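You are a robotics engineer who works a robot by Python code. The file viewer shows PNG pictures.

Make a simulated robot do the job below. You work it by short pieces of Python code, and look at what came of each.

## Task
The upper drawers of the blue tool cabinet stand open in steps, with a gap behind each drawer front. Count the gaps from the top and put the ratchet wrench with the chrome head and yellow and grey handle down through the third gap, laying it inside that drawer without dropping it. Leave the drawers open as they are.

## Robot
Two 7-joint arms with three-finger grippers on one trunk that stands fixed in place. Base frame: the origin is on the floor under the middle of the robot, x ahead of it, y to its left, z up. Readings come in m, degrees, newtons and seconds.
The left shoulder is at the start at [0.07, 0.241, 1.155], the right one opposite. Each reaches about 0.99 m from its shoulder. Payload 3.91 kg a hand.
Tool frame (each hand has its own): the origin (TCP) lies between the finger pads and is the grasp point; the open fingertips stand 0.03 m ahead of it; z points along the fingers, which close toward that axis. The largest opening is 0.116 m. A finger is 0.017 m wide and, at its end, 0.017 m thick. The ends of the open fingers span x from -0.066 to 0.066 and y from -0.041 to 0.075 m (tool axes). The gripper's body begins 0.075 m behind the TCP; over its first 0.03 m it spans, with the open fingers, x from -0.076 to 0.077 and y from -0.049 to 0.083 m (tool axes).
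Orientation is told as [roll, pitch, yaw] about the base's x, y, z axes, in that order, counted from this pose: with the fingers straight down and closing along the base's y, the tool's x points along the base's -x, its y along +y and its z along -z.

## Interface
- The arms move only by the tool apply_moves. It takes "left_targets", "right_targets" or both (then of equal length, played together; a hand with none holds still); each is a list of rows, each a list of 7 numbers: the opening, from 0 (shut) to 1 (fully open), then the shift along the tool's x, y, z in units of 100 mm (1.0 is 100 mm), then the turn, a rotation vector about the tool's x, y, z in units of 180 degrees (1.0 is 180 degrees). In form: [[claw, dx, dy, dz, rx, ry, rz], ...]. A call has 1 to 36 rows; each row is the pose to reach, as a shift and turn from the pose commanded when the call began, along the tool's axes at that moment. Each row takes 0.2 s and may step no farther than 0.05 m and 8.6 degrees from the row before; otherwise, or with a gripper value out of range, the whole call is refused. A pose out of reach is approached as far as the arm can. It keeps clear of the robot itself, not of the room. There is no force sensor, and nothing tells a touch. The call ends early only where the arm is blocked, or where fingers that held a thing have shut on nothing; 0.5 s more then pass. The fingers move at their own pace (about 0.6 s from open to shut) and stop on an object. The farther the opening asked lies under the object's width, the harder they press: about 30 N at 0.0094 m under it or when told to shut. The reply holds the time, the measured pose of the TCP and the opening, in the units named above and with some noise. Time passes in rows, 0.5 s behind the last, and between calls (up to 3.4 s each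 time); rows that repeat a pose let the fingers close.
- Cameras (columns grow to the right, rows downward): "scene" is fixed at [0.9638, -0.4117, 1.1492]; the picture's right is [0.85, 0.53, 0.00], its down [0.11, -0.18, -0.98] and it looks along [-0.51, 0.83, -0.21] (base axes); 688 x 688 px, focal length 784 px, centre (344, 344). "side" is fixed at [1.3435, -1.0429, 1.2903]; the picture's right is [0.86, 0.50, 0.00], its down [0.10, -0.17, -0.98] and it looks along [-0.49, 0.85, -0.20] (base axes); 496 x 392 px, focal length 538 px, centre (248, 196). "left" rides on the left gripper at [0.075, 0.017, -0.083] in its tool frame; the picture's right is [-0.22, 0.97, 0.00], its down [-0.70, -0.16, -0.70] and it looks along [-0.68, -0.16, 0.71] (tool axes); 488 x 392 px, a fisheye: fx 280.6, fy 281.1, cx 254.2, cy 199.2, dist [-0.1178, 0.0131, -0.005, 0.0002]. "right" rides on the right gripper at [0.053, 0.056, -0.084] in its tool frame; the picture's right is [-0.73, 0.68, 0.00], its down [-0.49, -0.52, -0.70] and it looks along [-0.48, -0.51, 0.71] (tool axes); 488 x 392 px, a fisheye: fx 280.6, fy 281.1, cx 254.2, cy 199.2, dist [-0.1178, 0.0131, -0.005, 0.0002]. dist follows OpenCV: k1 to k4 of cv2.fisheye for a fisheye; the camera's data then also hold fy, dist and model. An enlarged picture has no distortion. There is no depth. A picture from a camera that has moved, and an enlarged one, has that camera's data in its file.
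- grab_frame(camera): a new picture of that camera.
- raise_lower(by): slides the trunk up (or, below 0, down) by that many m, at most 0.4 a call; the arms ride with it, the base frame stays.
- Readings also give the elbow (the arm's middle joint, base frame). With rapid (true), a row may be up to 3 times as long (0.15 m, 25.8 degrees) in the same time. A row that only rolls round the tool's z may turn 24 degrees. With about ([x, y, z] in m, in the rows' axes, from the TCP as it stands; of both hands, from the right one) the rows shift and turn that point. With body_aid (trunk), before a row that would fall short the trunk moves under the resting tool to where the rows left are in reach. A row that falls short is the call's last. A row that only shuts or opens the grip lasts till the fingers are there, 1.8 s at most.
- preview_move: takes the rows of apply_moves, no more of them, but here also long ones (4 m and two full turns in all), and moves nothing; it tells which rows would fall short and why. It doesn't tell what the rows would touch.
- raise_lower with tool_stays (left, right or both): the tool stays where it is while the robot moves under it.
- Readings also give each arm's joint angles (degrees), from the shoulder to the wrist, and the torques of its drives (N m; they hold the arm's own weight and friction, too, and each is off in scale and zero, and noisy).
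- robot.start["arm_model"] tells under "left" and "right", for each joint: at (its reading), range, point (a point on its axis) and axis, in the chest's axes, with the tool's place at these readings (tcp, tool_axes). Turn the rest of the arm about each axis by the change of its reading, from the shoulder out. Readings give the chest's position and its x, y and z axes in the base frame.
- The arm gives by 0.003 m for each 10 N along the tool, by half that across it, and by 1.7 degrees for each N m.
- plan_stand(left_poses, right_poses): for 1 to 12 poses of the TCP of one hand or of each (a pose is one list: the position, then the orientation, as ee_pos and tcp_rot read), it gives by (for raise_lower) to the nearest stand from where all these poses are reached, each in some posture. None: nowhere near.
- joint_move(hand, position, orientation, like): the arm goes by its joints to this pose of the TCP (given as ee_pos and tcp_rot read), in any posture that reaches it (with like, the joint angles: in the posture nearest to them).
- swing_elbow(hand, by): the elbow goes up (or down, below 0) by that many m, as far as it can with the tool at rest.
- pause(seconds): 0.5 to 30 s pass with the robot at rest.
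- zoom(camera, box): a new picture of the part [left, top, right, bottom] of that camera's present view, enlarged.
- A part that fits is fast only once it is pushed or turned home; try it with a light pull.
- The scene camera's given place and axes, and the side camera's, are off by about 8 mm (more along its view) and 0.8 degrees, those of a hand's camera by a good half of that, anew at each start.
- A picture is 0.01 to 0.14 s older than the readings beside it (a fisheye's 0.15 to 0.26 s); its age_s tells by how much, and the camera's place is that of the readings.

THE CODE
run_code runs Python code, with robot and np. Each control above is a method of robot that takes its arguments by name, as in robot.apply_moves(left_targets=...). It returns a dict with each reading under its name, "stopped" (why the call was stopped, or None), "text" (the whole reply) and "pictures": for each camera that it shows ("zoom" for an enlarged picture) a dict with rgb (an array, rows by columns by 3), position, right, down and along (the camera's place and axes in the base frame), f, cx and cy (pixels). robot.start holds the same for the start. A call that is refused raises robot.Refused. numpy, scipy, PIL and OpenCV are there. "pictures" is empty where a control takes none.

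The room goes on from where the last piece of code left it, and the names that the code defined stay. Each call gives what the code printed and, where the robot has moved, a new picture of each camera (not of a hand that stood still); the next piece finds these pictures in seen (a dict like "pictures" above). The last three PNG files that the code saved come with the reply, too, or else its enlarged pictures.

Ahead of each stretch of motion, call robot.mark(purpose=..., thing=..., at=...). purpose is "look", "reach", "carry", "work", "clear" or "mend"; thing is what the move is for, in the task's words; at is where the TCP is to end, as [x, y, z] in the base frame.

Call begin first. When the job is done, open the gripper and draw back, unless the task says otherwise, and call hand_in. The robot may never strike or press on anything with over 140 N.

Request:
begin()

```text
The code runs in /workdir/runs/start0.
t: 0.0
left_ee_pos: [0.0776, 0.5686, 1.2396]
left_tcp_rot: [-0.1, 0.1, 0.0]
left_finger_gap: 0.1158
left_joint angles: [153.9, -10.3, -109.6, 117.7, 51.3, -97.9, -84.1]
left_joint torques: [3.64, -8.44, -5.61, -12.95, 0.02, 0.04, 0.08]
left_elbow: [0.2216, 0.2023, 1.4901]
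right_ee_pos: [0.4342, 0.0267, 1.2323]
right_tcp_rot: [0.0, 0.0, 0.0]
right_finger_gap: 0.1163
right_joint angles: [139.9, 21.1, 78.9, 99.6, 100.4, 111.5, -141.9]
right_joint torques: [18.94, 2.51, 8.97, -8.1, -0.07, -0.05, 0.02]
right_elbow: [0.3051, -0.3433, 1.4217]
trunk travel left (down, up): [-0.692, 0.148]
chest position: [0.0035, 0.0014, 1.1564]
chest axes: [[1.0, 0.0004, -0.0025], [-0.0004, 1.0, -0.001], [0.0025, 0.001, 1.0]]
at 0 s; pictures: scene, right, left, side
```

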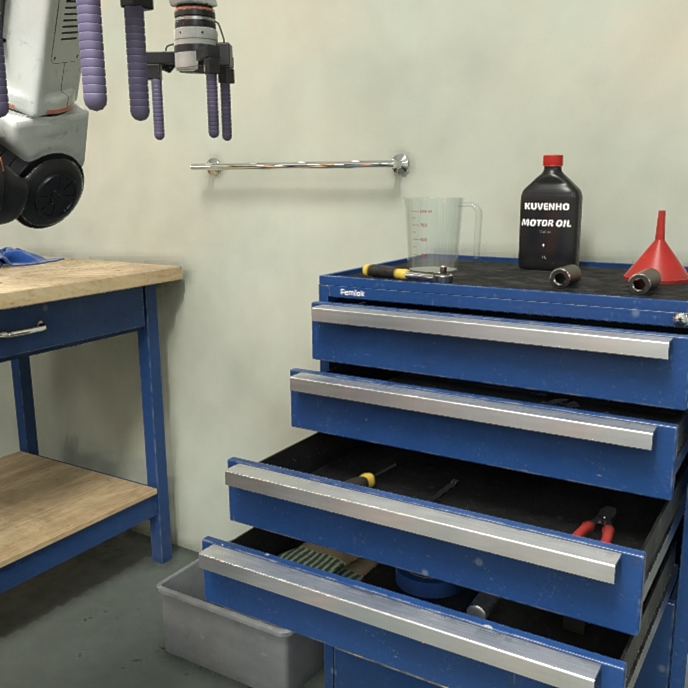

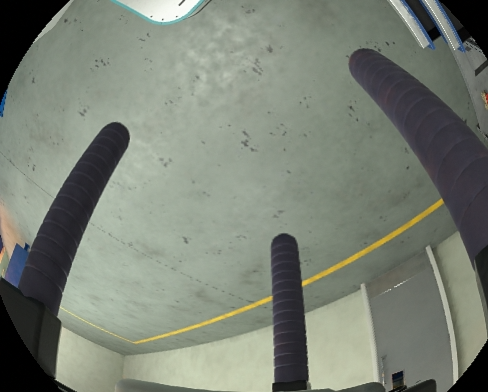

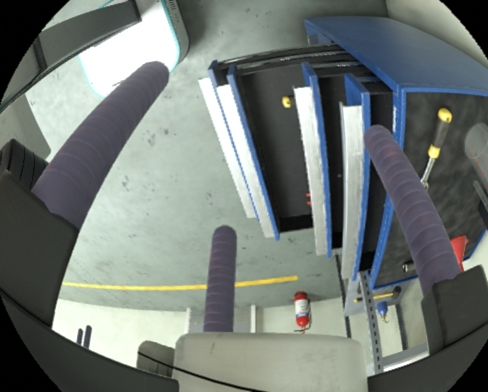

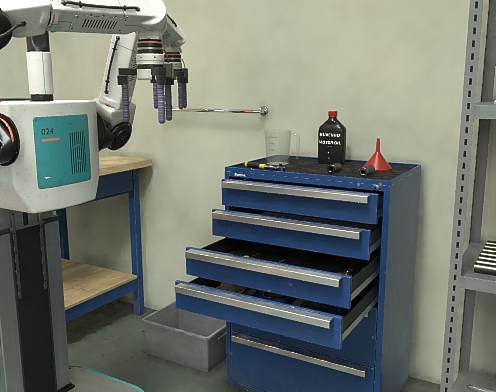

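```python
import json
from PIL import Image
S=robot.start
print(S.keys())
for k,p in S['pictures'].items():
    print(k,{a:(b if a!='rgb' else b.shape) for a,b in p.items()})
print(json.dumps(S['arm_model'],default=lambda o:o.tolist() if hasattr(o,'tolist') else str(o)))
z1=robot.zoom(camera='scene',box=[340,220,480,320])
z2=robot.zoom(camera='side',box=[200,120,320,220])
z3=robot.zoom(camera='left',box=[370,70,488,240])
print(z1['text']); print(z3['text'])
```

```text
dict_keys(['stopped', 'text', 't', 'left_ee_pos', 'left_tcp_rot', 'left_finger_gap', 'left_joint angles', 'left_joint torques', 'left_elbow', 'right_ee_pos', 'right_tcp_rot', 'right_finger_gap', 'right_joint angles', 'right_joint torques', 'right_elbow', 'trunk travel left (down, up)', 'chest position', 'chest axes', 'pictures', 'arm_model'])
scene {'position': array([ 0.9638, -0.4117,  1.1492]), 'right': array([0.8508, 0.5256, 0.    ]), 'down': array([ 0.1118, -0.181 , -0.9771]), 'along': array([-0.5135,  0.8313, -0.2128]), 'f': 784.1, 'cx': 344.0, 'cy': 344.0, 'age_s': 0.034, 'rgb': (688, 688, 3)}
right {'position': array([0.382 , 0.0823, 1.3154]), 'right': array([ 7.312e-01,  6.822e-01, -7.000e-04]), 'down': array([ 0.4879, -0.5222,  0.6995]), 'along': array([ 0.4768, -0.5118, -0.7146]), 'f': 280.6, 'cx': 254.2, 'cy': 199.2, 'fy': 281.1, 'dist': array([-0.1178,  0.0131, -0.005 ,  0.0002]), 'model': 'fisheye', 'age_s': 0.238, 'rgb': (392, 488, 3)}
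left {'position': array([0.0029, 0.5837, 1.3228]), 'right': array([ 2.233e-01,  9.748e-01, -4.000e-04]), 'down': array([ 0.6975, -0.1595,  0.6987]), 'along': array([ 0.681 , -0.1562, -0.7155]), 'f': 280.6, 'cx': 254.2, 'cy': 199.2, 'fy': 281.1, 'dist': array([-0.1178,  0.0131, -0.005 ,  0.0002]), 'model': 'fisheye', 'age_s': 0.208, 'rgb': (392, 488, 3)}
side {'position': array([ 1.3435, -1.0429,  1.2903]), 'right': array([0.8635, 0.5044, 0.    ]), 'down': array([ 0.0994, -0.1701, -0.9804]), 'along': array([-0.4945,  0.8466, -0.197 ]), 'f': 538.5, 'cx': 248.0, 'cy': 196.0, 'age_s': 0.039, 'rgb': (392, 496, 3)}
{"left": {"at": [153.95, -10.29, -109.61, 117.7, 51.31, -97.95, -84.12], "range": [[-66.0, 170.0], [-23.0, 147.0], [-147.0, 147.0], [2.0, 144.0], [-164.0, 164.0], [-164.0, 164.0], [-172.0, 172.0]], "point": [[0.0671, 0.164, 0.0007], [0.0671, 0.2399, 0.0008], [0.1149, 0.2199, 0.099], [0.2188, 0.2036, 0.338], [0.1776, 0.3252, 0.3497], [0.0711, 0.5648, 0.3109], [0.0713, 0.5649, 0.2559]], "axis": [[0.0, -1.0, -0.001], [-0.8995, -0.0004, 0.437], [-0.4299, 0.1796, -0.8848], [-0.8735, -0.3305, 0.3574], [0.4019, -0.9039, 0.1465], [0.8595, -0.0896, 0.5033], [-0.0038, -0.0016, 1.0]], "slides": [false, false, false, false, false, false, false], "tcp": [0.0719, 0.5652, 0.0859], "tool_axes": [[-1.0, 0.0, -0.0038], [0.0, 1.0, 0.0016], [0.0038, 0.0016, -1.0]]}, "right": {"at": [139.91, 21.08, 78.89, 99.59, 100.42, 111.47, -141.91], "range": [[-66.0, 170.0], [-23.0, 147.0], [-147.0, 147.0], [2.0, 144.0], [-164.0, 164.0], [-164.0, 164.0], [-172.0, 172.0]], "point": [[0.0671, -0.1662, 0.0004], [0.0671, -0.2421, 0.0003], [0.1337, -0.2821, 0.0797], [0.3011, -0.3457, 0.2697], [0.3559, -0.2322, 0.2968], [0.4273, 0.023, 0.3038], [0.4275, 0.0231, 0.2489]], "axis": [[0.0, -1.0, -0.001], [0.7666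, 0.0006, -0.6421], [0.5991, -0.3604, 0.715], [-0.7078, 0.1791, 0.6834], [0.2693, 0.9627, 0.0266], [-0.5324, 0.6823, -0.501], [0.0035, 0.0015, -1.0]], "slides": [false, false, false, false, false, false, false], "tcp": [0.4281, 0.0233, 0.0789], "tool_axes": [[-1.0, 0.0002, -0.0035], [0.0002, 1.0, 0.0015], [0.0035, 0.0015, -1.0]]}}
4.91 times; it has an f, cx and cy of its own
1.40 times; it has an f, cx and cy of its own
at 0 s; pictures: 002_zoom.png, 003_zoom.png, 004_zoom.png
```

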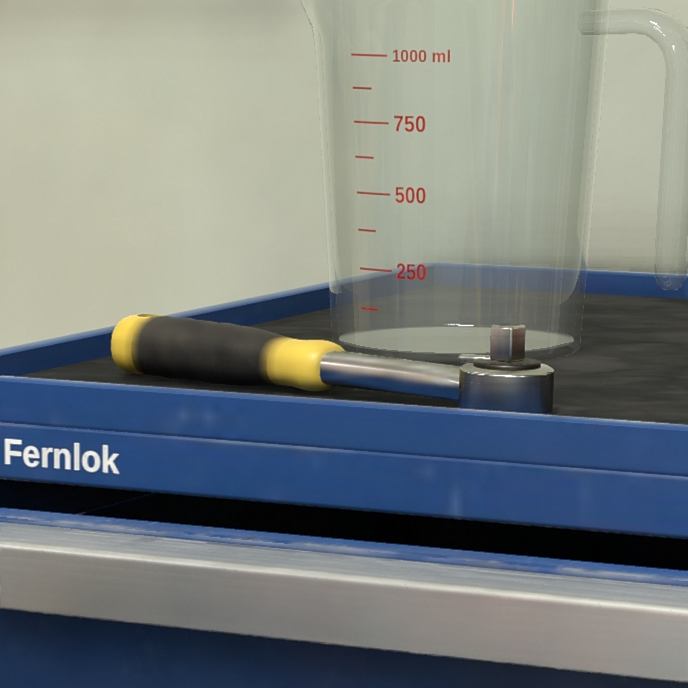

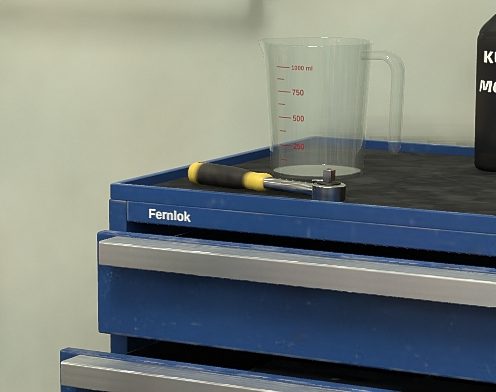

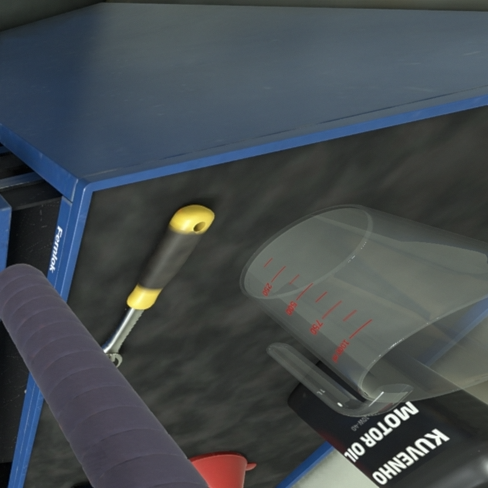

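```python
Z={}
Z['r_sc']=z1['pictures']['zoom'];Z['r_sd']=z2['pictures']['zoom'];Z['r_l']=z3['pictures']['zoom']
def zm(name,cam,box):
    z=robot.zoom(camera=cam,box=box);Z[name]=z['pictures']['zoom'];
    print(name,{a:(np.round(b,4).tolist() if a!='rgb' else b.shape) for a,b in Z[name].items() if a!='model'})
zm('l1','left',[180,30,420,270])
zm('sc1','scene',[180,240,460,520])
zm('sc2','scene',[180,420,448,688])
```

```text
l1 {'position': [0.0029, 0.5837, 1.3228], 'right': [0.2233, 0.9748, -0.0004], 'down': [0.6975, -0.1595, 0.6987], 'along': [0.681, -0.1562, -0.7155], 'f': 381.1, 'cx': 127.7, 'cy': 367.1, 'age_s': 0.208, 'rgb': (488, 488, 3)}
sc1 {'position': [0.9638, -0.4117, 1.1492], 'right': [0.8508, 0.5256, 0.0], 'down': [0.1118, -0.181, -0.9771], 'along': [-0.5135, 0.8313, -0.2128], 'f': 1926.7, 'cx': 403.0, 'cy': 255.5, 'age_s': 0.034, 'rgb': (688, 688, 3)}
sc2 {'position': [0.9638, -0.4117, 1.1492], 'right': [0.8508, 0.5256, 0.0], 'down': [0.1118, -0.181, -0.9771], 'along': [-0.5135, 0.8313, -0.2128], 'f': 2012.9, 'cx': 421.0, 'cy': -195.1, 'age_s': 0.034, 'rgb': (688, 688, 3)}
at 0 s; pictures: 005_zoom.png, 006_zoom.png, 007_zoom.png
```

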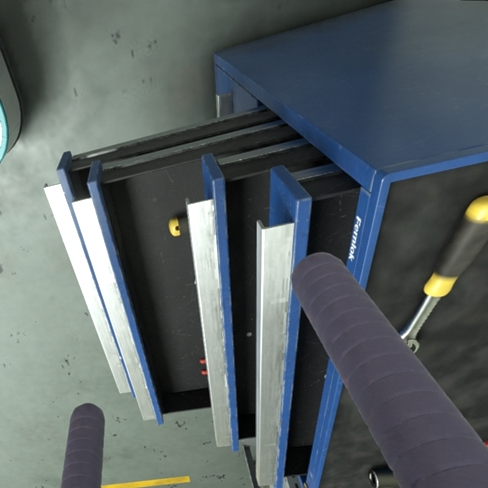

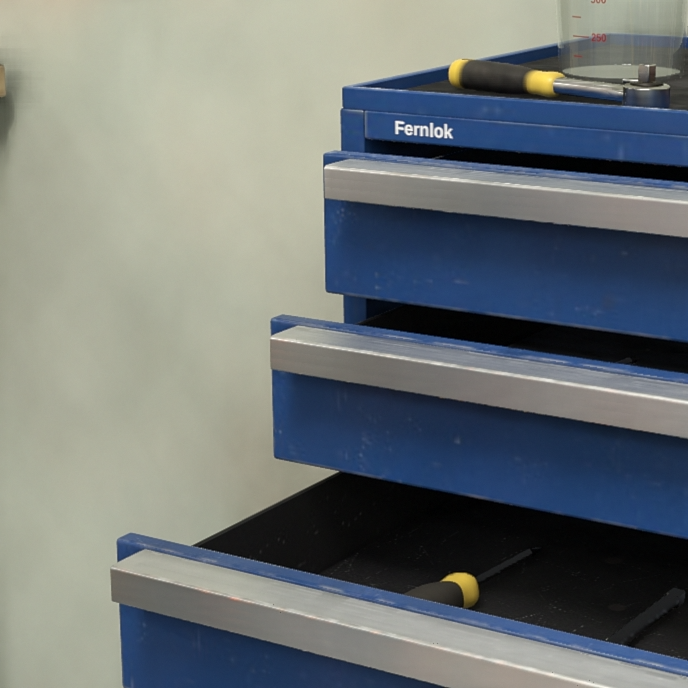

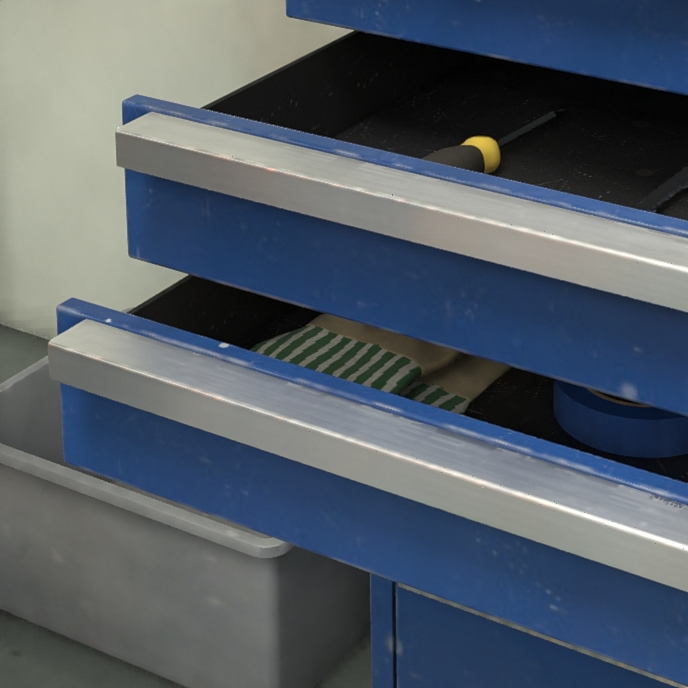

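```python
import cv2
def ray(p,u,v):
    if p.get('model')=='fisheye':
        K=np.array([[p['f'],0,p['cx']],[0,p['fy'],p['cy']],[0,0,1]])
        x,y=cv2.fisheye.undistortPoints(np.array([[[u,v]]],float),K,np.array(p['dist'],float))[0,0]
    else:
        x=(u-p['cx'])/p['f'];y=(v-p['cy'])/p.get('fy',p['f'])
    d=x*np.array(p['right'])+y*np.array(p['down'])+np.array(p['along'])
    return np.array(p['position'],float),d/np.linalg.norm(d)
def proj(p,X):
    X=np.atleast_2d(X)-np.array(p['position'])
    c=np.stack([X@np.array(p['right']),X@np.array(p['down']),X@np.array(p['along'])],1)
    if p.get('model')=='fisheye':
        K=np.array([[p['f'],0,p['cx']],[0,p['fy'],p['cy']],[0,0,1]])
        r=np.hypot(c[:,0],c[:,1]);th=np.arctan2(r,c[:,2]);k=p['dist']
        td=th*(1+k[0]*th**2+k[1]*th**4+k[2]*th**6+k[3]*th**8)
        return np.stack([p['f']*td*c[:,0]/r+p['cx'],p['fy']*td*c[:,1]/r+p['cy']],1)
    return np.stack([p['f']*c[:,0]/c[:,2]+p['cx'],p.get('fy',p['f'])*c[:,1]/c[:,2]+p['cy']],1)
def tri(*obs):
    A=np.zeros((3,3));b=np.zeros(3);R=[]
    for p,u,v in obs:
        o,d=ray(p,u,v);M=np.eye(3)-np.outer(d,d);A+=M;b+=M@o;R.append((o,M))
    X=np.linalg.solve(A,b)
    return np.round(X,4),[round(float(np.linalg.norm(M@(X-o))),4) for o,M in R]
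def onz(p,u,v,z):
    o,d=ray(p,u,v);return np.round(o+d*(z-o[2])/d[2],4)
l1,s1,s2=Z['l1'],Z['sc1'],Z['sc2']
print('top',tri((l1,385,175),(s1,343,88)))
print('d1',tri((l1,298,199),(s1,324,153)))
print('d1 bot',tri((l1,272,167),(s1,326,292)))
print('d2',tri((l1,213,179),(s1,272,318)))
print('d2 bot',tri((l1,202,155),(s1,274,458)))
print('d3',tri((l1,88,183),(s1,117,539)))
print('d3 bot',tri((l1,92,161),(s2,128,257)))
print('d4',tri((l1,57,169),(s2,57,305)))
print('handle end',tri((Z['r_l'],201,208),(Z['r_sc'],112,343)))
print('handle front',tri((Z['r_l'],137,308),(Z['r_sc'],328,368)))
zm('l2','left',[190,40,310,160])
zm('l3','left',[240,150,360,270])
zm('sc3','scene',[480,380,688,688])
```

```text
top (array([0.1687, 0.7836, 0.9625]), [0.0042, 0.0042])
d1 (array([0.1913, 0.7232, 0.9237]), [0.0045, 0.0045])
d1 bot (array([0.1915, 0.7241, 0.8211]), [0.0042, 0.0042])
d2 (array([0.1917, 0.6542, 0.8165]), [0.005, 0.005])
d2 bot (array([0.192 , 0.6543, 0.7139]), [0.0046, 0.0046])
d3 (array([0.1928, 0.481 , 0.7094]), [0.004, 0.004])
d3 bot (array([0.1919, 0.4812, 0.6063]), [0.0048, 0.0048])
d4 (array([0.1914, 0.4167, 0.6012]), [0.0044, 0.0044])
handle end (array([0.2071, 0.8806, 0.968 ]), [0.0008, 0.0008])
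handle front (array([0.3111, 0.861 , 0.9667]), [0.0015, 0.0015])
l2 {'position': [0.0029, 0.5837, 1.3228], 'right': [0.2233, 0.9748, -0.0004], 'down': [0.6975, -0.1595, 0.6987], 'along': [0.681, -0.1562, -0.7155], 'f': 886.4, 'cx': 260.9, 'cy': 612.6, 'age_s': 0.208, 'rgb': (488, 488, 3)}
l3 {'position': [0.0029, 0.5837, 1.3228], 'right': [0.2233, 0.9748, -0.0004], 'down': [0.6975, -0.1595, 0.6987], 'along': [0.681, -0.1562, -0.7155], 'f': 1040.3, 'cx': 53.9, 'cy': 197.7, 'age_s': 0.208, 'rgb': (488, 488, 3)}
sc3 {'position': [0.9638, -0.4117, 1.1492], 'right': [0.8508, 0.5256, 0.0], 'down': [0.1118, -0.181, -0.9771], 'along': [-0.5135, 0.8313, -0.2128], 'f': 1751.5, 'cx': -80.4, 'cy': -80.4, 'age_s': 0.034, 'rgb': (688, 688, 3)}
at 0 s; pictures: 008_zoom.png, 009_zoom.png, 010_zoom.png
```

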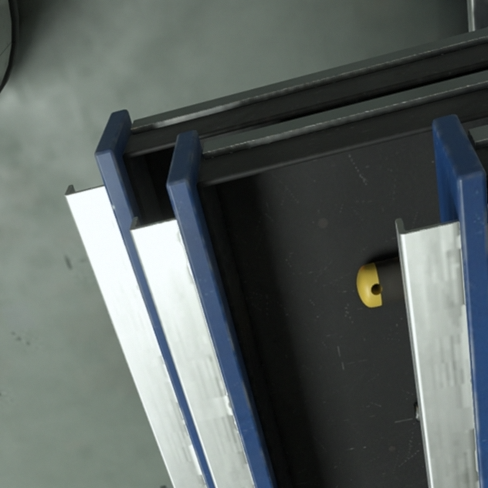

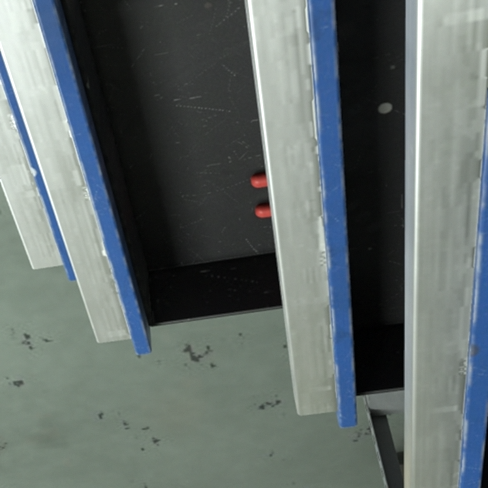

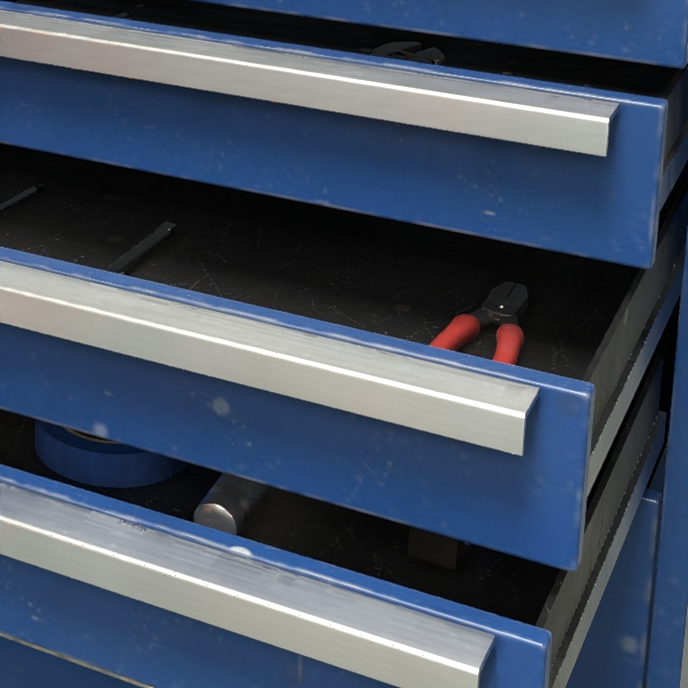

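```python
l2,l3,s3=Z['l2'],Z['l3'],Z['sc3']
print('d3R',tri((l3,137,354),(s3,591,390)))
print('d2R',tri((l3,340,428),(s3,666,104)))
print('d4R',tri((l3,68,281),(s3,548,637)))
print('h3R',tri((l3,96,342),(s3,525,416)))
print('h2R',tri((l3,298,415),(s3,609,120)))
zm('sd1','side',[165,160,285,255])
zm('sd2','side',[165,235,285,330])
zm('sd3','side',[300,155,430,258])
zm('sd4','side',[290,245,420,348])
for n in ['sd1','sd2','sd3','sd4']:
    pass
im=np.vstack([np.hstack([Z['sd1']['rgb'],Z['sd3']['rgb']]),np.hstack([Z['sd2']['rgb'],Z['sd4']['rgb']])])
Image.fromarray(im).save('sd.png')
```

```text
d3R (array([0.8167, 0.4832, 0.7115]), [0.0062, 0.0062])
d2R (array([0.8177, 0.6548, 0.8193]), [0.0055, 0.0055])
d4R (array([0.8164, 0.4168, 0.6057]), [0.007, 0.007])
h3R (array([0.7927, 0.4471, 0.7074]), [0.005, 0.005])
h2R (array([0.7931, 0.6204, 0.8159]), [0.0045, 0.0045])
sd1 {'position': [1.3435, -1.0429, 1.2903], 'right': [0.8635, 0.5044, 0.0], 'down': [0.0994, -0.1701, -0.9804], 'along': [-0.4945, 0.8466, -0.197], 'f': 2222.0, 'cx': 342.9, 'cy': 148.5, 'age_s': 0.039, 'rgb': (392, 496, 3)}
sd2 {'position': [1.3435, -1.0429, 1.2903], 'right': [0.8635, 0.5044, 0.0], 'down': [0.0994, -0.1701, -0.9804], 'along': [-0.4945, 0.8466, -0.197], 'f': 2222.0, 'cx': 342.9, 'cy': -160.9, 'age_s': 0.039, 'rgb': (392, 496, 3)}
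sd3 {'position': [1.3435, -1.0429, 1.2903], 'right': [0.8635, 0.5044, 0.0], 'down': [0.0994, -0.1701, -0.9804], 'along': [-0.4945, 0.8466, -0.197], 'f': 2049.5, 'cx': -197.3, 'cy': 156.0, 'age_s': 0.039, 'rgb': (392, 496, 3)}
sd4 {'position': [1.3435, -1.0429, 1.2903], 'right': [0.8635, 0.5044, 0.0], 'down': [0.0994, -0.1701, -0.9804], 'along': [-0.4945, 0.8466, -0.197], 'f': 2049.5, 'cx': -159.2, 'cy': -186.5, 'age_s': 0.039, 'rgb': (392, 496, 3)}
at 0 s; pictures: sd.png
```

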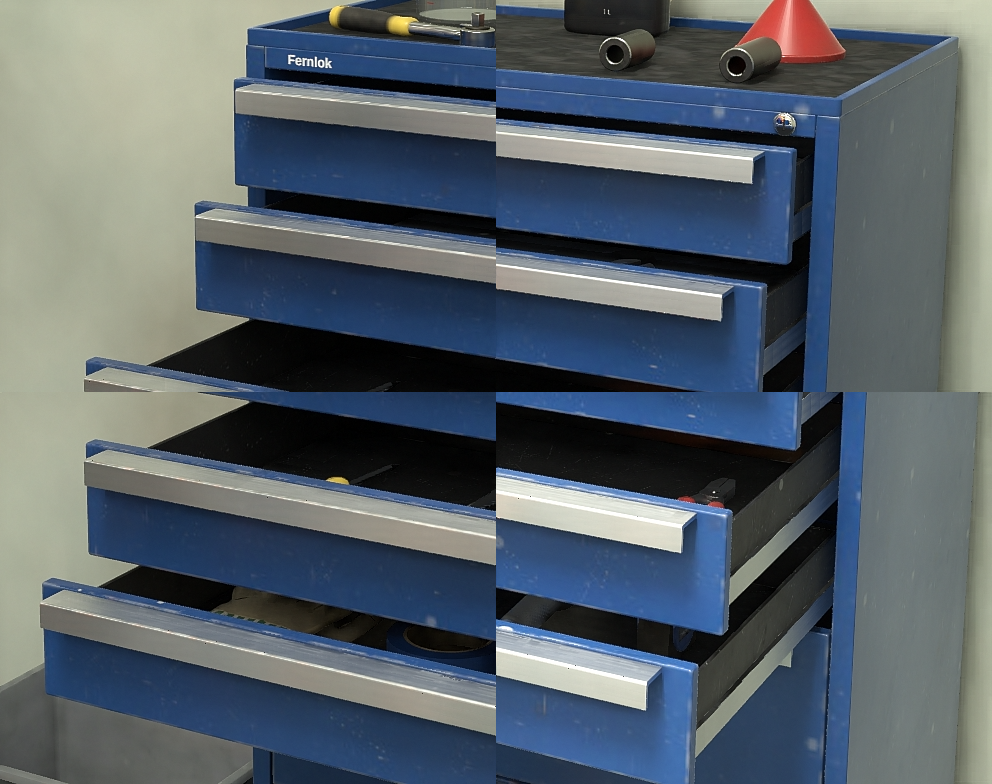

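```python
zm('g_sc','scene',[115,0,265,150])
zm('g_sd','side',[100,0,250,130])
zm('top_sc','scene',[310,180,500,320])
```

```text
g_sc {'position': [0.9638, -0.4117, 1.1492], 'right': [0.8508, 0.5256, 0.0], 'down': [0.1118, -0.181, -0.9771], 'along': [-0.5135, 0.8313, -0.2128], 'f': 3596.4, 'cx': 1050.3, 'cy': 1577.8, 'age_s': 0.034, 'rgb': (688, 688, 3)}
g_sd {'position': [1.3435, -1.0429, 1.2903], 'right': [0.8635, 0.5044, 0.0], 'down': [0.0994, -0.1701, -0.9804], 'along': [-0.4945, 0.8466, -0.197], 'f': 1623.8, 'cx': 468.1, 'cy': 591.0, 'age_s': 0.039, 'rgb': (392, 496, 3)}
top_sc {'position': [0.9638, -0.4117, 1.1492], 'right': [0.8508, 0.5256, 0.0], 'down': [0.1118, -0.181, -0.9771], 'along': [-0.5135, 0.8313, -0.2128], 'f': 2839.3, 'cx': 123.1, 'cy': 684.4, 'age_s': 0.034, 'rgb': (688, 688, 3)}
at 0 s; pictures: 015_zoom.png, 016_zoom.png, 017_zoom.png
```

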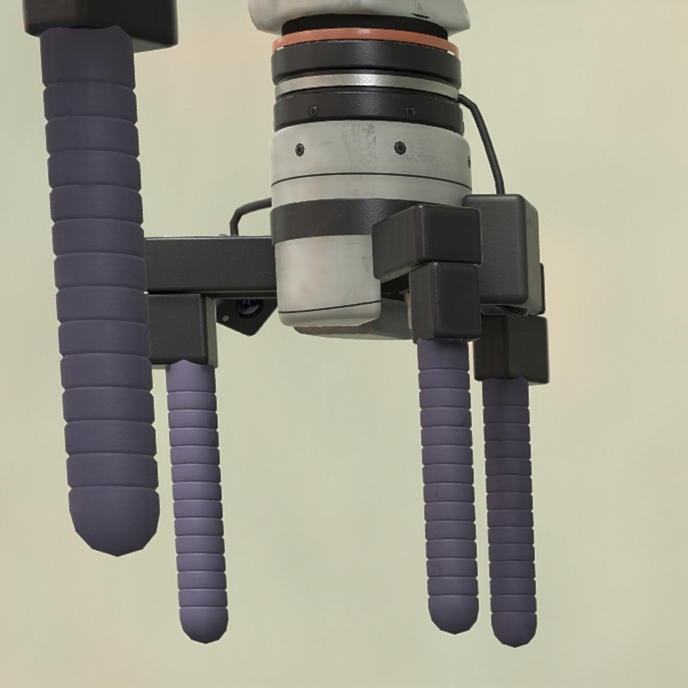

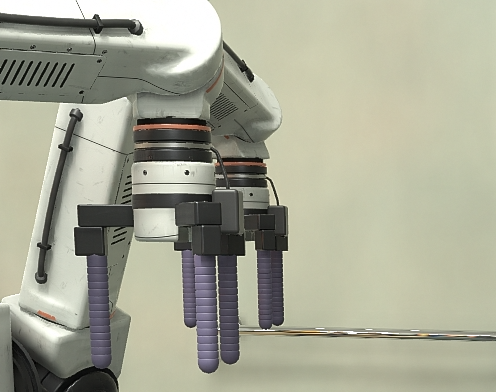

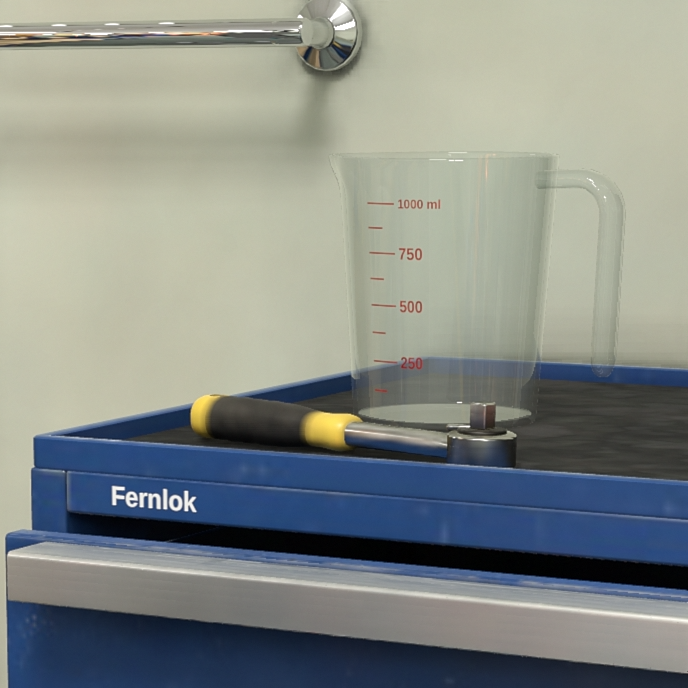

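```python
from scipy.spatial.transform import Rotation as Rot
R0=np.diag([-1.,1,-1])
def Rt(rpy): return Rot.from_euler('xyz',rpy,degrees=True).as_matrix()@R0
def fingers(gap,z=0.0215):
    r=gap/2+0.0085
    return np.array([[0,r,z],[r*.8660,-r/2,z],[-r*.8660,-r/2,z]])
for h in ['left','right']:
    P=np.array(S[h+'_ee_pos'])+fingers(0.116)@Rt(S[h+'_tcp_rot']).T
    print(h,P.round(4))
    print(' sc',proj(Z['g_sc'],P).round(1).tolist())
    print(' sd',proj(Z['g_sd'],P).round(1).tolist())
    print(' own',proj(S['pictures'][h],P).round(1).tolist())
zm('g_sc2','scene',[0,20,170,190])
zm('g_sd2','side',[112,70,195,135])
Image.fromarray(S['pictures']['left']['rgb']).resize((976,784),Image.LANCZOS).save('l0.png')
Image.fromarray(Z['g_sc2']['rgb']).save('a.png');Image.fromarray(Z['g_sd2']['rgb']).save('b.png')
```

```text
left [[0.0776 0.6351 1.218 ]
 [0.02   0.5353 1.2183]
 [0.1352 0.5353 1.2181]]
 sc [[491.0, 601.6], [177.1, 592.6], [428.1, 583.2]]
 sd [[273.7, 322.8], [187.2, 324.2], [261.9, 326.1]]
 own [[391.6, 138.7], [147.6, 67.5], [226.0, 242.2]]
right [[ 0.4342  0.0932  1.2108]
 [ 0.3766 -0.0066  1.2108]
 [ 0.4918 -0.0066  1.2108]]
 sc [[68.7, 460.6], [-598.5, 432.1], [-148.2, 394.2]]
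 sd [[226.7, 357.0], [98.4, 360.7], [205.3, 364.9]]
 own [[365.8, 68.5], [120.4, 138.1], [285.8, 242.1]]
g_sc2 {'position': [0.9638, -0.4117, 1.1492], 'right': [0.8508, 0.5256, 0.0], 'down': [0.1118, -0.181, -0.9771], 'along': [-0.5135, 0.8313, -0.2128], 'f': 3173.3, 'cx': 1392.2, 'cy': 1311.2, 'age_s': 0.034, 'rgb': (688, 688, 3)}
g_sd2 {'position': [1.3435, -1.0429, 1.2903], 'right': [0.8635, 0.5044, 0.0], 'down': [0.0994, -0.1701, -0.9804], 'along': [-0.4945, 0.8466, -0.197], 'f': 3218.1, 'cx': 812.7, 'cy': 754.7, 'age_s': 0.039, 'rgb': (392, 496, 3)}
at 0 s; pictures: l0.png, a.png, b.png
```

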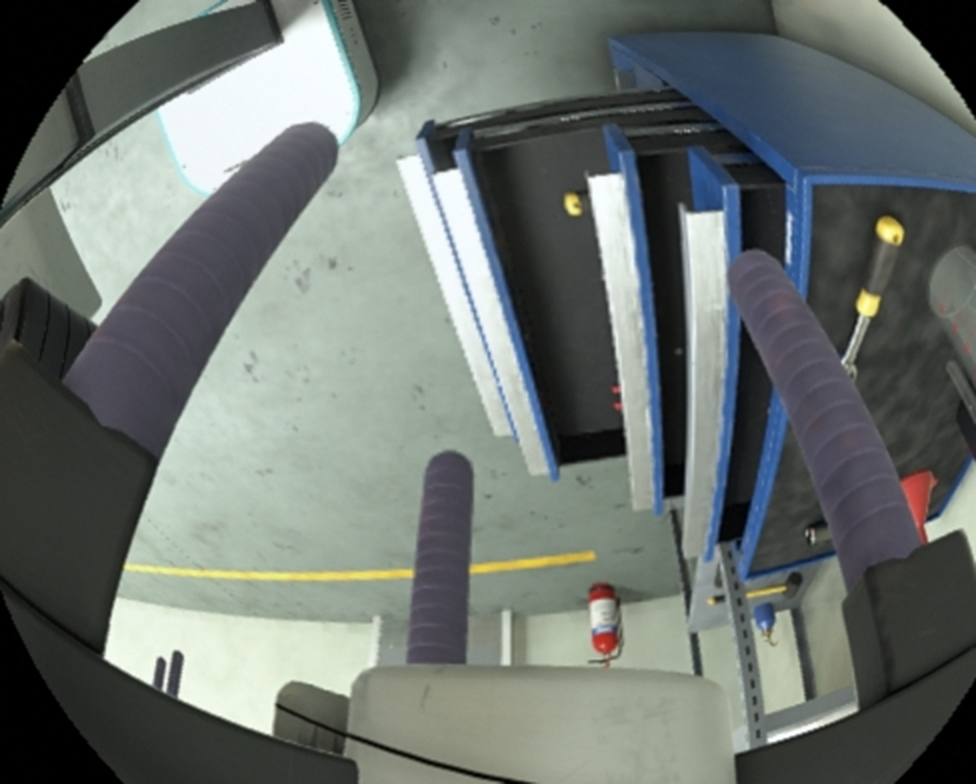

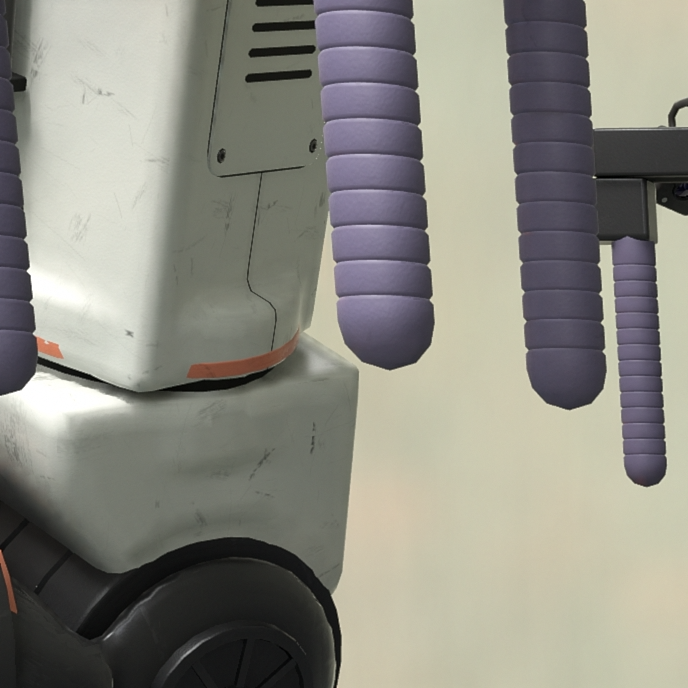

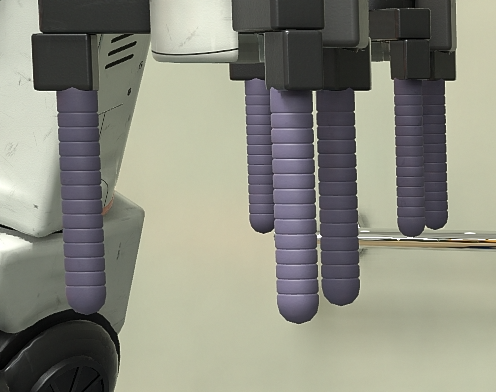

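```python
from scipy.optimize import least_squares
camof={}
for n,p in Z.items():
    camof[n]='scene' if abs(p['position'][0]-.9638)<1e-3 else 'side' if abs(p['position'][0]-1.3435)<1e-3 else 'left'
Z['L0']=S['pictures']['left'];camof['L0']='left'
def corr(p,c):
    M=np.stack([p['right'],p['down'],p['along']],1)
    M2=M@Rot.from_rotvec(c[3:]).as_matrix()
    q=dict(p);q['position']=np.array(p['position'])+M@c[:3];q['right'],q['down'],q['along']=M2.T
    return q
FL=np.array(S['left_ee_pos'])+fingers(0.116)@Rt(S['left_tcp_rot']).T
FR=np.array(S['right_ee_pos'])+fingers(0.116)@Rt(S['right_tcp_rot']).T
known=[(FL[0],'g_sc',514.5,624.5),(FL[1],'g_sc',203.5,618.5),(FL[2],'g_sc',453.5,608.5),(FR[0],'g_sc',114,510),(FR[2],'g_sc2',386,321),
(FL[0],'g_sd2',434.5,217),(FL[1],'g_sd2',262.5,219.5),(FL[2],'g_sd2',411,223),(FR[0],'g_sd2',340.5,287),(FR[1],'g_sd2',85.5,295),(FR[2],'g_sd2',298,303),
(FL[0],'L0',378.5,139.5),(FL[1],'L0',153,76.5),(FL[2],'L0',224.5,237.5)]
pts={'top':[('l1',376,171),('sc1',343,88),('sd1',247,29)],
'd1':[('l1',298,199),('sc1',324,153),('sd1',234,80)],
'd1b':[('l1',272,167),('sc1',326,292),('sd1',236,184)],
'd2':[('l1',213,179),('sc1',272,318),('sd1',195,204)],
'd2b':[('l1',202,155),('sc1',274,458),('sd1',197,309)],
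'd3':[('l2',167,184),('sc1',117,539),('sd1',86,361)],
'd3b':[('l2',178,135),('sc2',128,257),('sd2',89,162)],
'd4':[('l2',95,154),('sc2',57,305),('sd2',43,190)],
'd3R':[('l3',137,354),('sc3',591,390),('sd4',232,122)],
'd2R':[('l3',340,428),('sc3',666,104),('sd3',267,286)],
'd4R':[('l3',68,281),('sc3',548,637),('sd4',199,275)],
'h3R':[('l3',96,342),('sc3',525,416),('sd4',187,133)],
'h2R':[('l3',298,415),('sc3',609,120),('sd3',226,294)],
}
def bundle():
    names=list(pts);cams=['scene','side','left']
    X0=np.array([tri(*[(Z[n],u,v) for n,u,v in pts[k]])[0] for k in names])
    def res(x):
        C={c:x[6*i:6*i+6] for i,c in enumerate(cams)};X=x[18:].reshape(-1,3);r=[]
        Q={n:corr(Z[n],C[camof[n]]) for n in camof}
        def e(P,n,u,v,sp):
            q=Q[n];d=np.linalg.norm(P-q['position'])
            s=np.hypot(1.2,sp*q['f']/d)
            return (proj(q,P)[0]-[u,v])/s
        for P,n,u,v in known: r+=list(e(P,n,u,v,0.0007))
        for k,P in zip(names,X):
            for n,u,v in pts[k]: r+=list(e(P,n,u,v,0.0007))
        for c in cams:
            k=0.55 if c=='left' else 1
            r+=list(C[c][:3]/(np.array([.005,.005,.008])*k))+list(C[c][3:]/(np.radians(.5)*k))
        return np.array(r)
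    s=least_squares(res,np.r_[np.zeros(18),X0.ravel()],loss='soft_l1',x_scale=0.01)
    C={c:s.x[6*i:6*i+6] for i,c in enumerate(cams)}
    for c in cams: print(c,(C[c][:3]*1000).round(1),np.degrees(C[c][3:]).round(2))
    print('rms',np.sqrt((s.fun**2).mean()),'max',abs(s.fun).max(),abs(s.fun).argmax())
    XX=dict(zip(names,s.x[18:].reshape(-1,3)))
    for k in names: print(k,XX[k].round(4))
    return C,XX
C,XX=bundle()
def Q(n): return corr(Z[n],C[camof[n]])
def T(*o): return tri(*[(Q(n),u,v) for n,u,v in o])
print('hole',T(('r_l',199,227),('r_sc',145,315)))
print('handle front',T(('r_l',138,305),('r_sc',330,368),('r_sd',266,183)))
print('jug base',T(('r_l',308,252),('r_sc',457,340),('r_sd',318,171)))
print('stud',T(('r_sc',508,326),('r_sd',330,169)))
```

```text
scene [ -4.9  -5.8 -10.3] [-0.06 -0.17  0.32]
side [ 0.3 -3.6  3.6] [-0.19 -0.14 -0.02]
left [  2.1   1.3 -13. ] [-0.22 -0.05 -0.04]
rms 0.7748712221366303 max 6.5135808858048 29
top [0.163  0.7798 0.9699]
d1 [0.1836 0.7249 0.9299]
d1b [0.184  0.7253 0.8266]
d2 [0.1843 0.6549 0.8215]
d2b [0.1847 0.6544 0.7183]
d3 [0.1858 0.4786 0.7135]
d3b [0.1859 0.4786 0.6102]
d4 [0.1858 0.4122 0.6053]
d3R [0.8155 0.4826 0.7155]
d2R [0.8155 0.6563 0.8241]
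d4R [0.816  0.4155 0.609 ]
h3R [0.791  0.4459 0.7119]
h2R [0.7905 0.6216 0.821 ]
hole (array([0.2133, 0.8816, 0.9854]), [0.001, 0.001])
handle front (array([0.3021, 0.8652, 0.9719]), [0.0016, 0.0007, 0.0012])
jug base (array([0.2816, 1.019 , 0.9635]), [0.001, 0.0008, 0.0006])
stud (array([0.3731, 0.8691, 0.9907]), [0.0, 0.0])
at 0 s; pictures: none, as the robot has not moved
```

```python
def zm(name,cam,box,n=1):
    ims=[]
    for i in range(n):
        p=robot.zoom(camera=cam,box=box)['pictures']['zoom'];ims.append(p['rgb'].astype(float))
    p=dict(p);p['rgbf']=np.mean(ims,0);p['rgb']=p['rgbf'].round().astype(np.uint8);Z[name]=p;camof[name]=cam
def br(name,g=0.5,k=1.6):
    a=Z[name].get('rgbf',Z[name]['rgb'])/255.
    Image.fromarray((np.clip((a*k)**g,0,1)*255).astype(np.uint8)).save(name+'.png')
zm('d_a','scene',[250,400,480,560],3);br('d_a',0.6,3)
zm('d_b','scene',[480,450,688,610],3);br('d_b',0.6,3)
zm('d_c','left',[245,95,335,245],3);br('d_c',0.7,2)
```

```text
at 0 s; pictures: d_a.png, d_b.png, d_c.png
```

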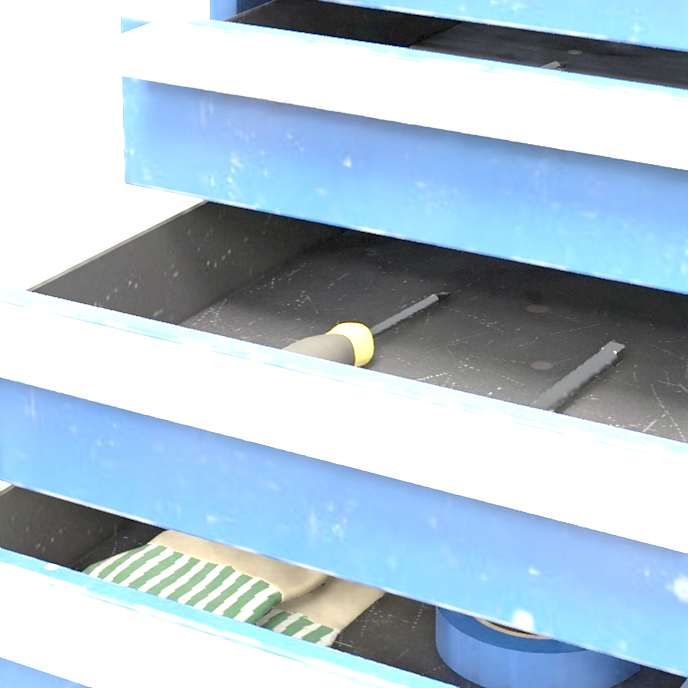

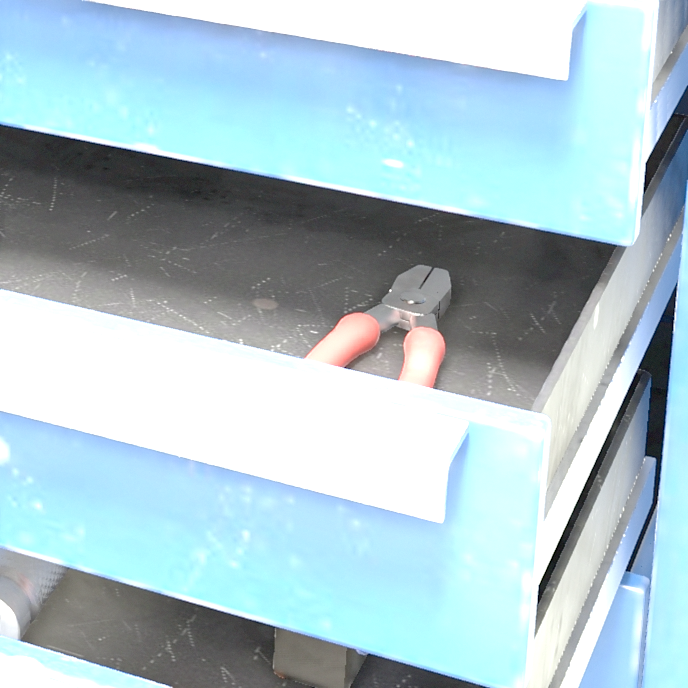

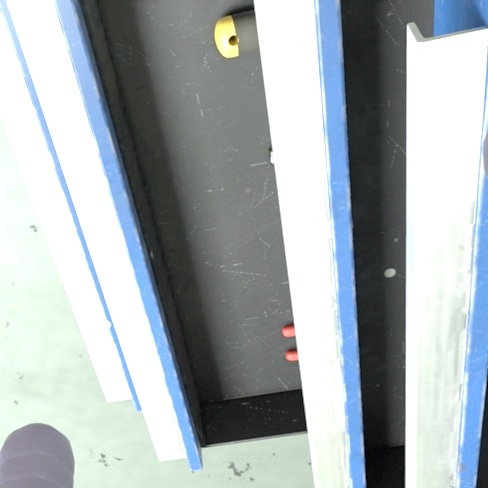

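```python
def onax(p,u,v,ax,val):
    o,d=ray(p,u,v);return np.round(o+d*(val-o[ax])/d[ax],4)
for x in (0.198,0.203):
    print('left wall',x,[onax(Q('d_a'),u,v,0,x) for u,v in [(33,291),(208,202),(180,324),(300,256)]])
for x in (0.797,0.802):
    print('right wall',x,[onax(Q('d_c'),u,v,0,x) for u,v in [(205,443),(305,431),(203,403),(301,390)]],onax(Q('d_b'),532,408,0,x))
print('screwdriver end',onz(Q('d_c'),216,38,0.64),'thin',onz(Q('d_c'),270,157,0.63),'pliers',onz(Q('d_c'),283,331,0.632),onz(Q('d_c'),286,356,0.632))
print('front wall',[onz(Q('d_c'),u,v,0.70) for u,v in [(205,443)]],[onz(Q('d_c'),u,v,0.625) for u,v in [(203,403),(88,0)]],onz(Q('d_c'),202,468,0.715))
# arm model
AM=S['arm_model']['left']
def fk(q,rd):
    P=[np.array(p) for p in AM['point']]+[np.array(AM['tcp'])];A=[np.array(a) for a in AM['axis']]
    for i in range(7):
        R=Rot.from_rotvec(A[i]/np.linalg.norm(A[i])*np.radians(q[i]-AM['at'][i])).as_matrix()
        for j in range(i+1,8):
            P[j]=P[i]+R@(P[j]-P[i])
            if j<7:A[j]=R@A[j]
    return np.array(rd['chest position'])+np.array(P)@np.array(rd['chest axes'])
cur={'p':np.array(S['left_ee_pos'],float),'R':Rt([0,0,0])}
def rows(path):
    out=[]
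    for g,p,R in path:
        d=cur['R'].T@(np.array(p)-cur['p'])*10
        r=Rot.from_matrix(cur['R'].T@R).as_rotvec()/np.pi
        out.append([float(g),*map(float,d),*map(float,r)])
    return out
pv=robot.preview_move(left_targets=rows([(0.7,[0.272,0.862,1.07],Rt([0,0,-10.5])),(0.7,[0.272,0.862,0.99],Rt([0,0,-10.5])),(0.3,[0.272,0.862,1.06],Rt([0,0,-10.5])),(0.3,[0.45,0.55,1.0],Rt([0,0,0])),(0.3,[0.45,0.55,0.66],Rt([0,0,0]))]))
print(pv)
```

```text
left wall 0.198 [array([0.198 , 0.5476, 0.6884]), array([0.198 , 0.723 , 0.6889]), array([0.198 , 0.6905, 0.6202]), array([0.198 , 0.8313, 0.6198])]
left wall 0.203 [array([0.203 , 0.5412, 0.6915]), array([0.203 , 0.7155, 0.692 ]), array([0.203 , 0.6832, 0.6237]), array([0.203 , 0.8232, 0.6233])]
right wall 0.797 [array([0.797 , 0.5038, 0.6912]), array([0.797 , 0.6244, 0.6943]), array([0.797 , 0.5057, 0.6265]), array([0.797 , 0.6293, 0.6291])] [0.797  0.5664 0.6814]
right wall 0.802 [array([0.802 , 0.5033, 0.6872]), array([0.802 , 0.6246, 0.6903]), array([0.802 , 0.5051, 0.6221]), array([0.802 , 0.6296, 0.6247])] [0.802  0.5369 0.6956]
screwdriver end [0.3184 0.5929 0.64  ] thin [0.4524 0.6263 0.63  ] pliers [0.6868 0.6168 0.632 ] [0.729  0.6164 0.632 ]
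front wall [array([0.786, 0.505, 0.7  ])] [array([0.7987, 0.5055, 0.625 ]), array([0.2684, 0.4923, 0.625 ])] [0.8142 0.4958 0.715 ]
{'stopped': None, 'text': 'every row is in reach', 'every row is in reach': '', 'pictures': {}}
at 0 s; pictures: scene, side
```

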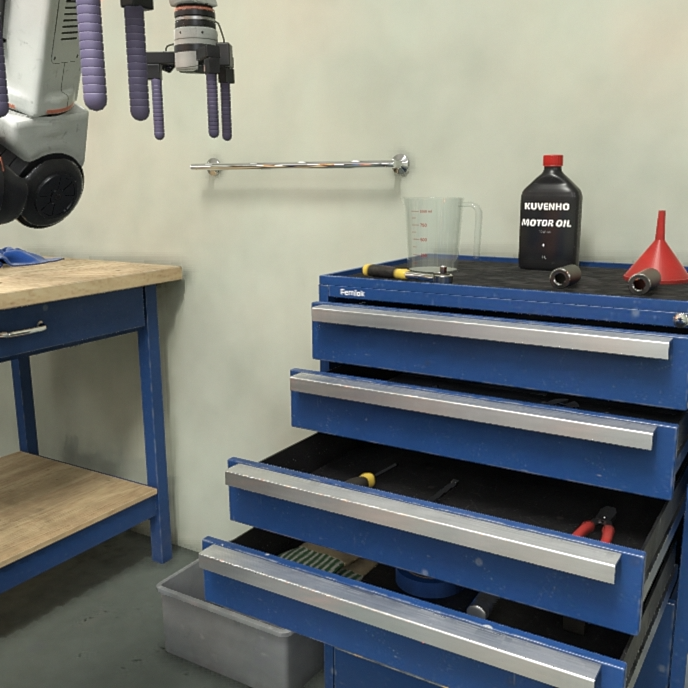

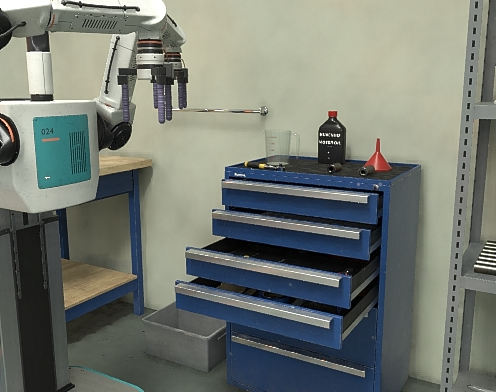

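```python
from scipy.spatial.transform import Slerp
from math import comb
cur['g']=1.0
def bez(P,n=400):
    P=np.array(P,float);m=len(P)-1;t=np.linspace(0,1,n)[:,None]
    return sum(comb(m,i)*t**i*(1-t)**(m-i)*P[i] for i in range(m+1))
def mk(curve,R1,g1,n,ramp=0.3,rot=(0,1),gr=(0,1)):
    s=np.r_[0,np.cumsum(np.linalg.norm(np.diff(curve,axis=0),axis=1))];L=s[-1]
    tt=np.linspace(0,1,1001);v=np.minimum(1,np.minimum(tt,1-tt)/ramp);u=np.cumsum(v);u/=u[-1]
    sl=Slerp([0,1],Rot.from_matrix([cur['R'],R1]));out=[]
    sm=lambda a,r:(lambda w:w*w*(3-2*w))(np.clip((a-r[0])/(r[1]-r[0]),0,1))
    for i in range(1,n+1):
        a=np.interp(i/n,tt,u)
        p=np.array([np.interp(a*L,s,curve[:,k]) for k in range(3)])
        out.append((cur['g']+(g1-cur['g'])*sm(a,gr),p,sl(sm(a,rot)).as_matrix()))
    return out
def go(path):
    P=np.array([cur['p']]+[p for g,p,R in path]);print('max step',np.linalg.norm(np.diff(P,axis=0),axis=1).max().round(4))
    r=robot.apply_moves(left_targets=rows(path))
    cur['g'],cur['p'],cur['R']=path[-1][0],np.array(path[-1][1]),path[-1][2]
    print(r['stopped']);print('\n'.join(l for l in r['text'].split('\n') if not l.startswith('right')))
    return r
hov=np.array([0.272,0.862,1.055])
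robot.mark(purpose='reach',thing='ratchet wrench',at=[0.272,0.862,0.99])
path=mk(bez([cur['p'],cur['p']+[0.09,0.14,-0.02],hov+[0,0,0.12],hov]),Rt([0,0,-10.5]),0.75,14,rot=(0,.85),gr=(0.1,.8))
r1=go(path)
```

```text
max step 0.0437
None
t: 4.0
left_ee_pos: [0.2699, 0.8592, 1.0554]
left_tcp_rot: [-0.1, 0.2, -10.4]
left_finger_gap: 0.0859
left_joint angles: [137.1, 33.8, -81.5, 70.2, 65.5, -88.6, -77.9]
left_joint torques: [8.54, -19.93, -8.9, -11.41, 0.01, -0.07, 0.15]
left_elbow: [0.2701, 0.4744, 1.3621]
left joints allow a turn about the tool's z of: [100.0, -250.0]
trunk travel left (down, up): [-0.692, 0.148]
chest position: [0.0034, 0.0026, 1.1548]
chest axes: [[1.0, 0.0, -0.003], [0.0, 1.0, -0.0021], [0.003, 0.0021, 1.0]]
at 4 s; pictures: scene, left, side
```

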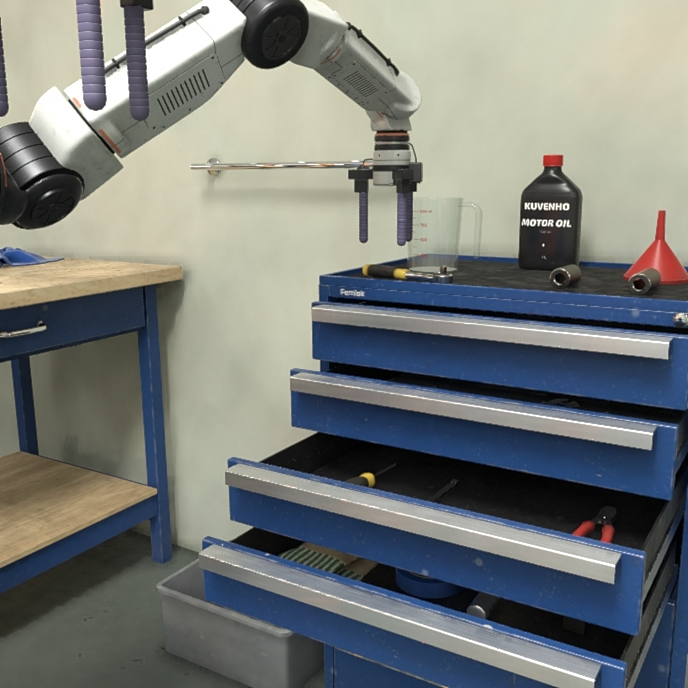

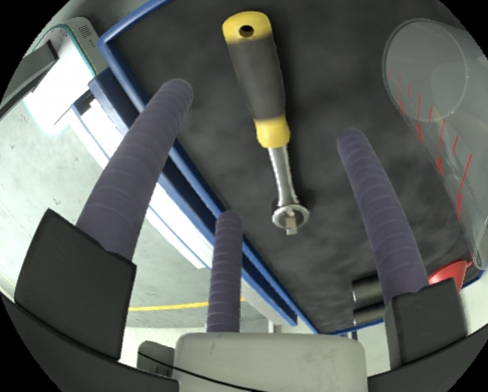

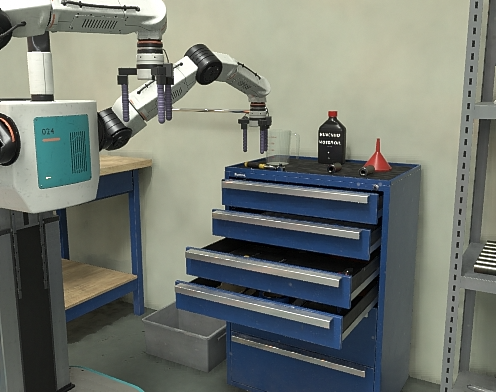

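```python
Z['L1']=robot.grab_frame(camera='left')['pictures']['left'];camof['L1']='left'
zm('h_l','left',[140,0,390,250],2)
zm('h_sc','scene',[345,185,460,300],2)
zm('h_sd','side',[222,115,305,180],2)
for n in ['h_l','h_sc','h_sd']:
    im=Image.fromarray(Z[n]['rgb'])
    if n!='h_sc': im=im.resize((im.width*2,im.height*2),Image.LANCZOS)
    im.save(n+'.png')
print(Z['L1']['position'],Z['h_l']['position'],seen['left']['position'])
F1=np.array(r1['left_ee_pos'])+fingers(r1['left_finger_gap'])@Rt(r1['left_tcp_rot']).T
for n in ['h_l','h_sc','h_sd']: print(n,proj(Q(n),F1).round(1).tolist())
```

```text
[0.2007 0.8901 1.14  ] [0.2007 0.8901 1.14  ] [0.2007 0.8901 1.14  ]
h_l [[336.3, 331.3], [101.5, 263.4], [179.5, 434.1]]
h_sc [[374.1, 320.8], [107.9, 328.7], [334.0, 345.3]]
h_sd [[258.3, 210.5], [136.4, 215.1], [237.2, 225.9]]
at 4 s; pictures: h_l.png, h_sc.png, h_sd.png
```

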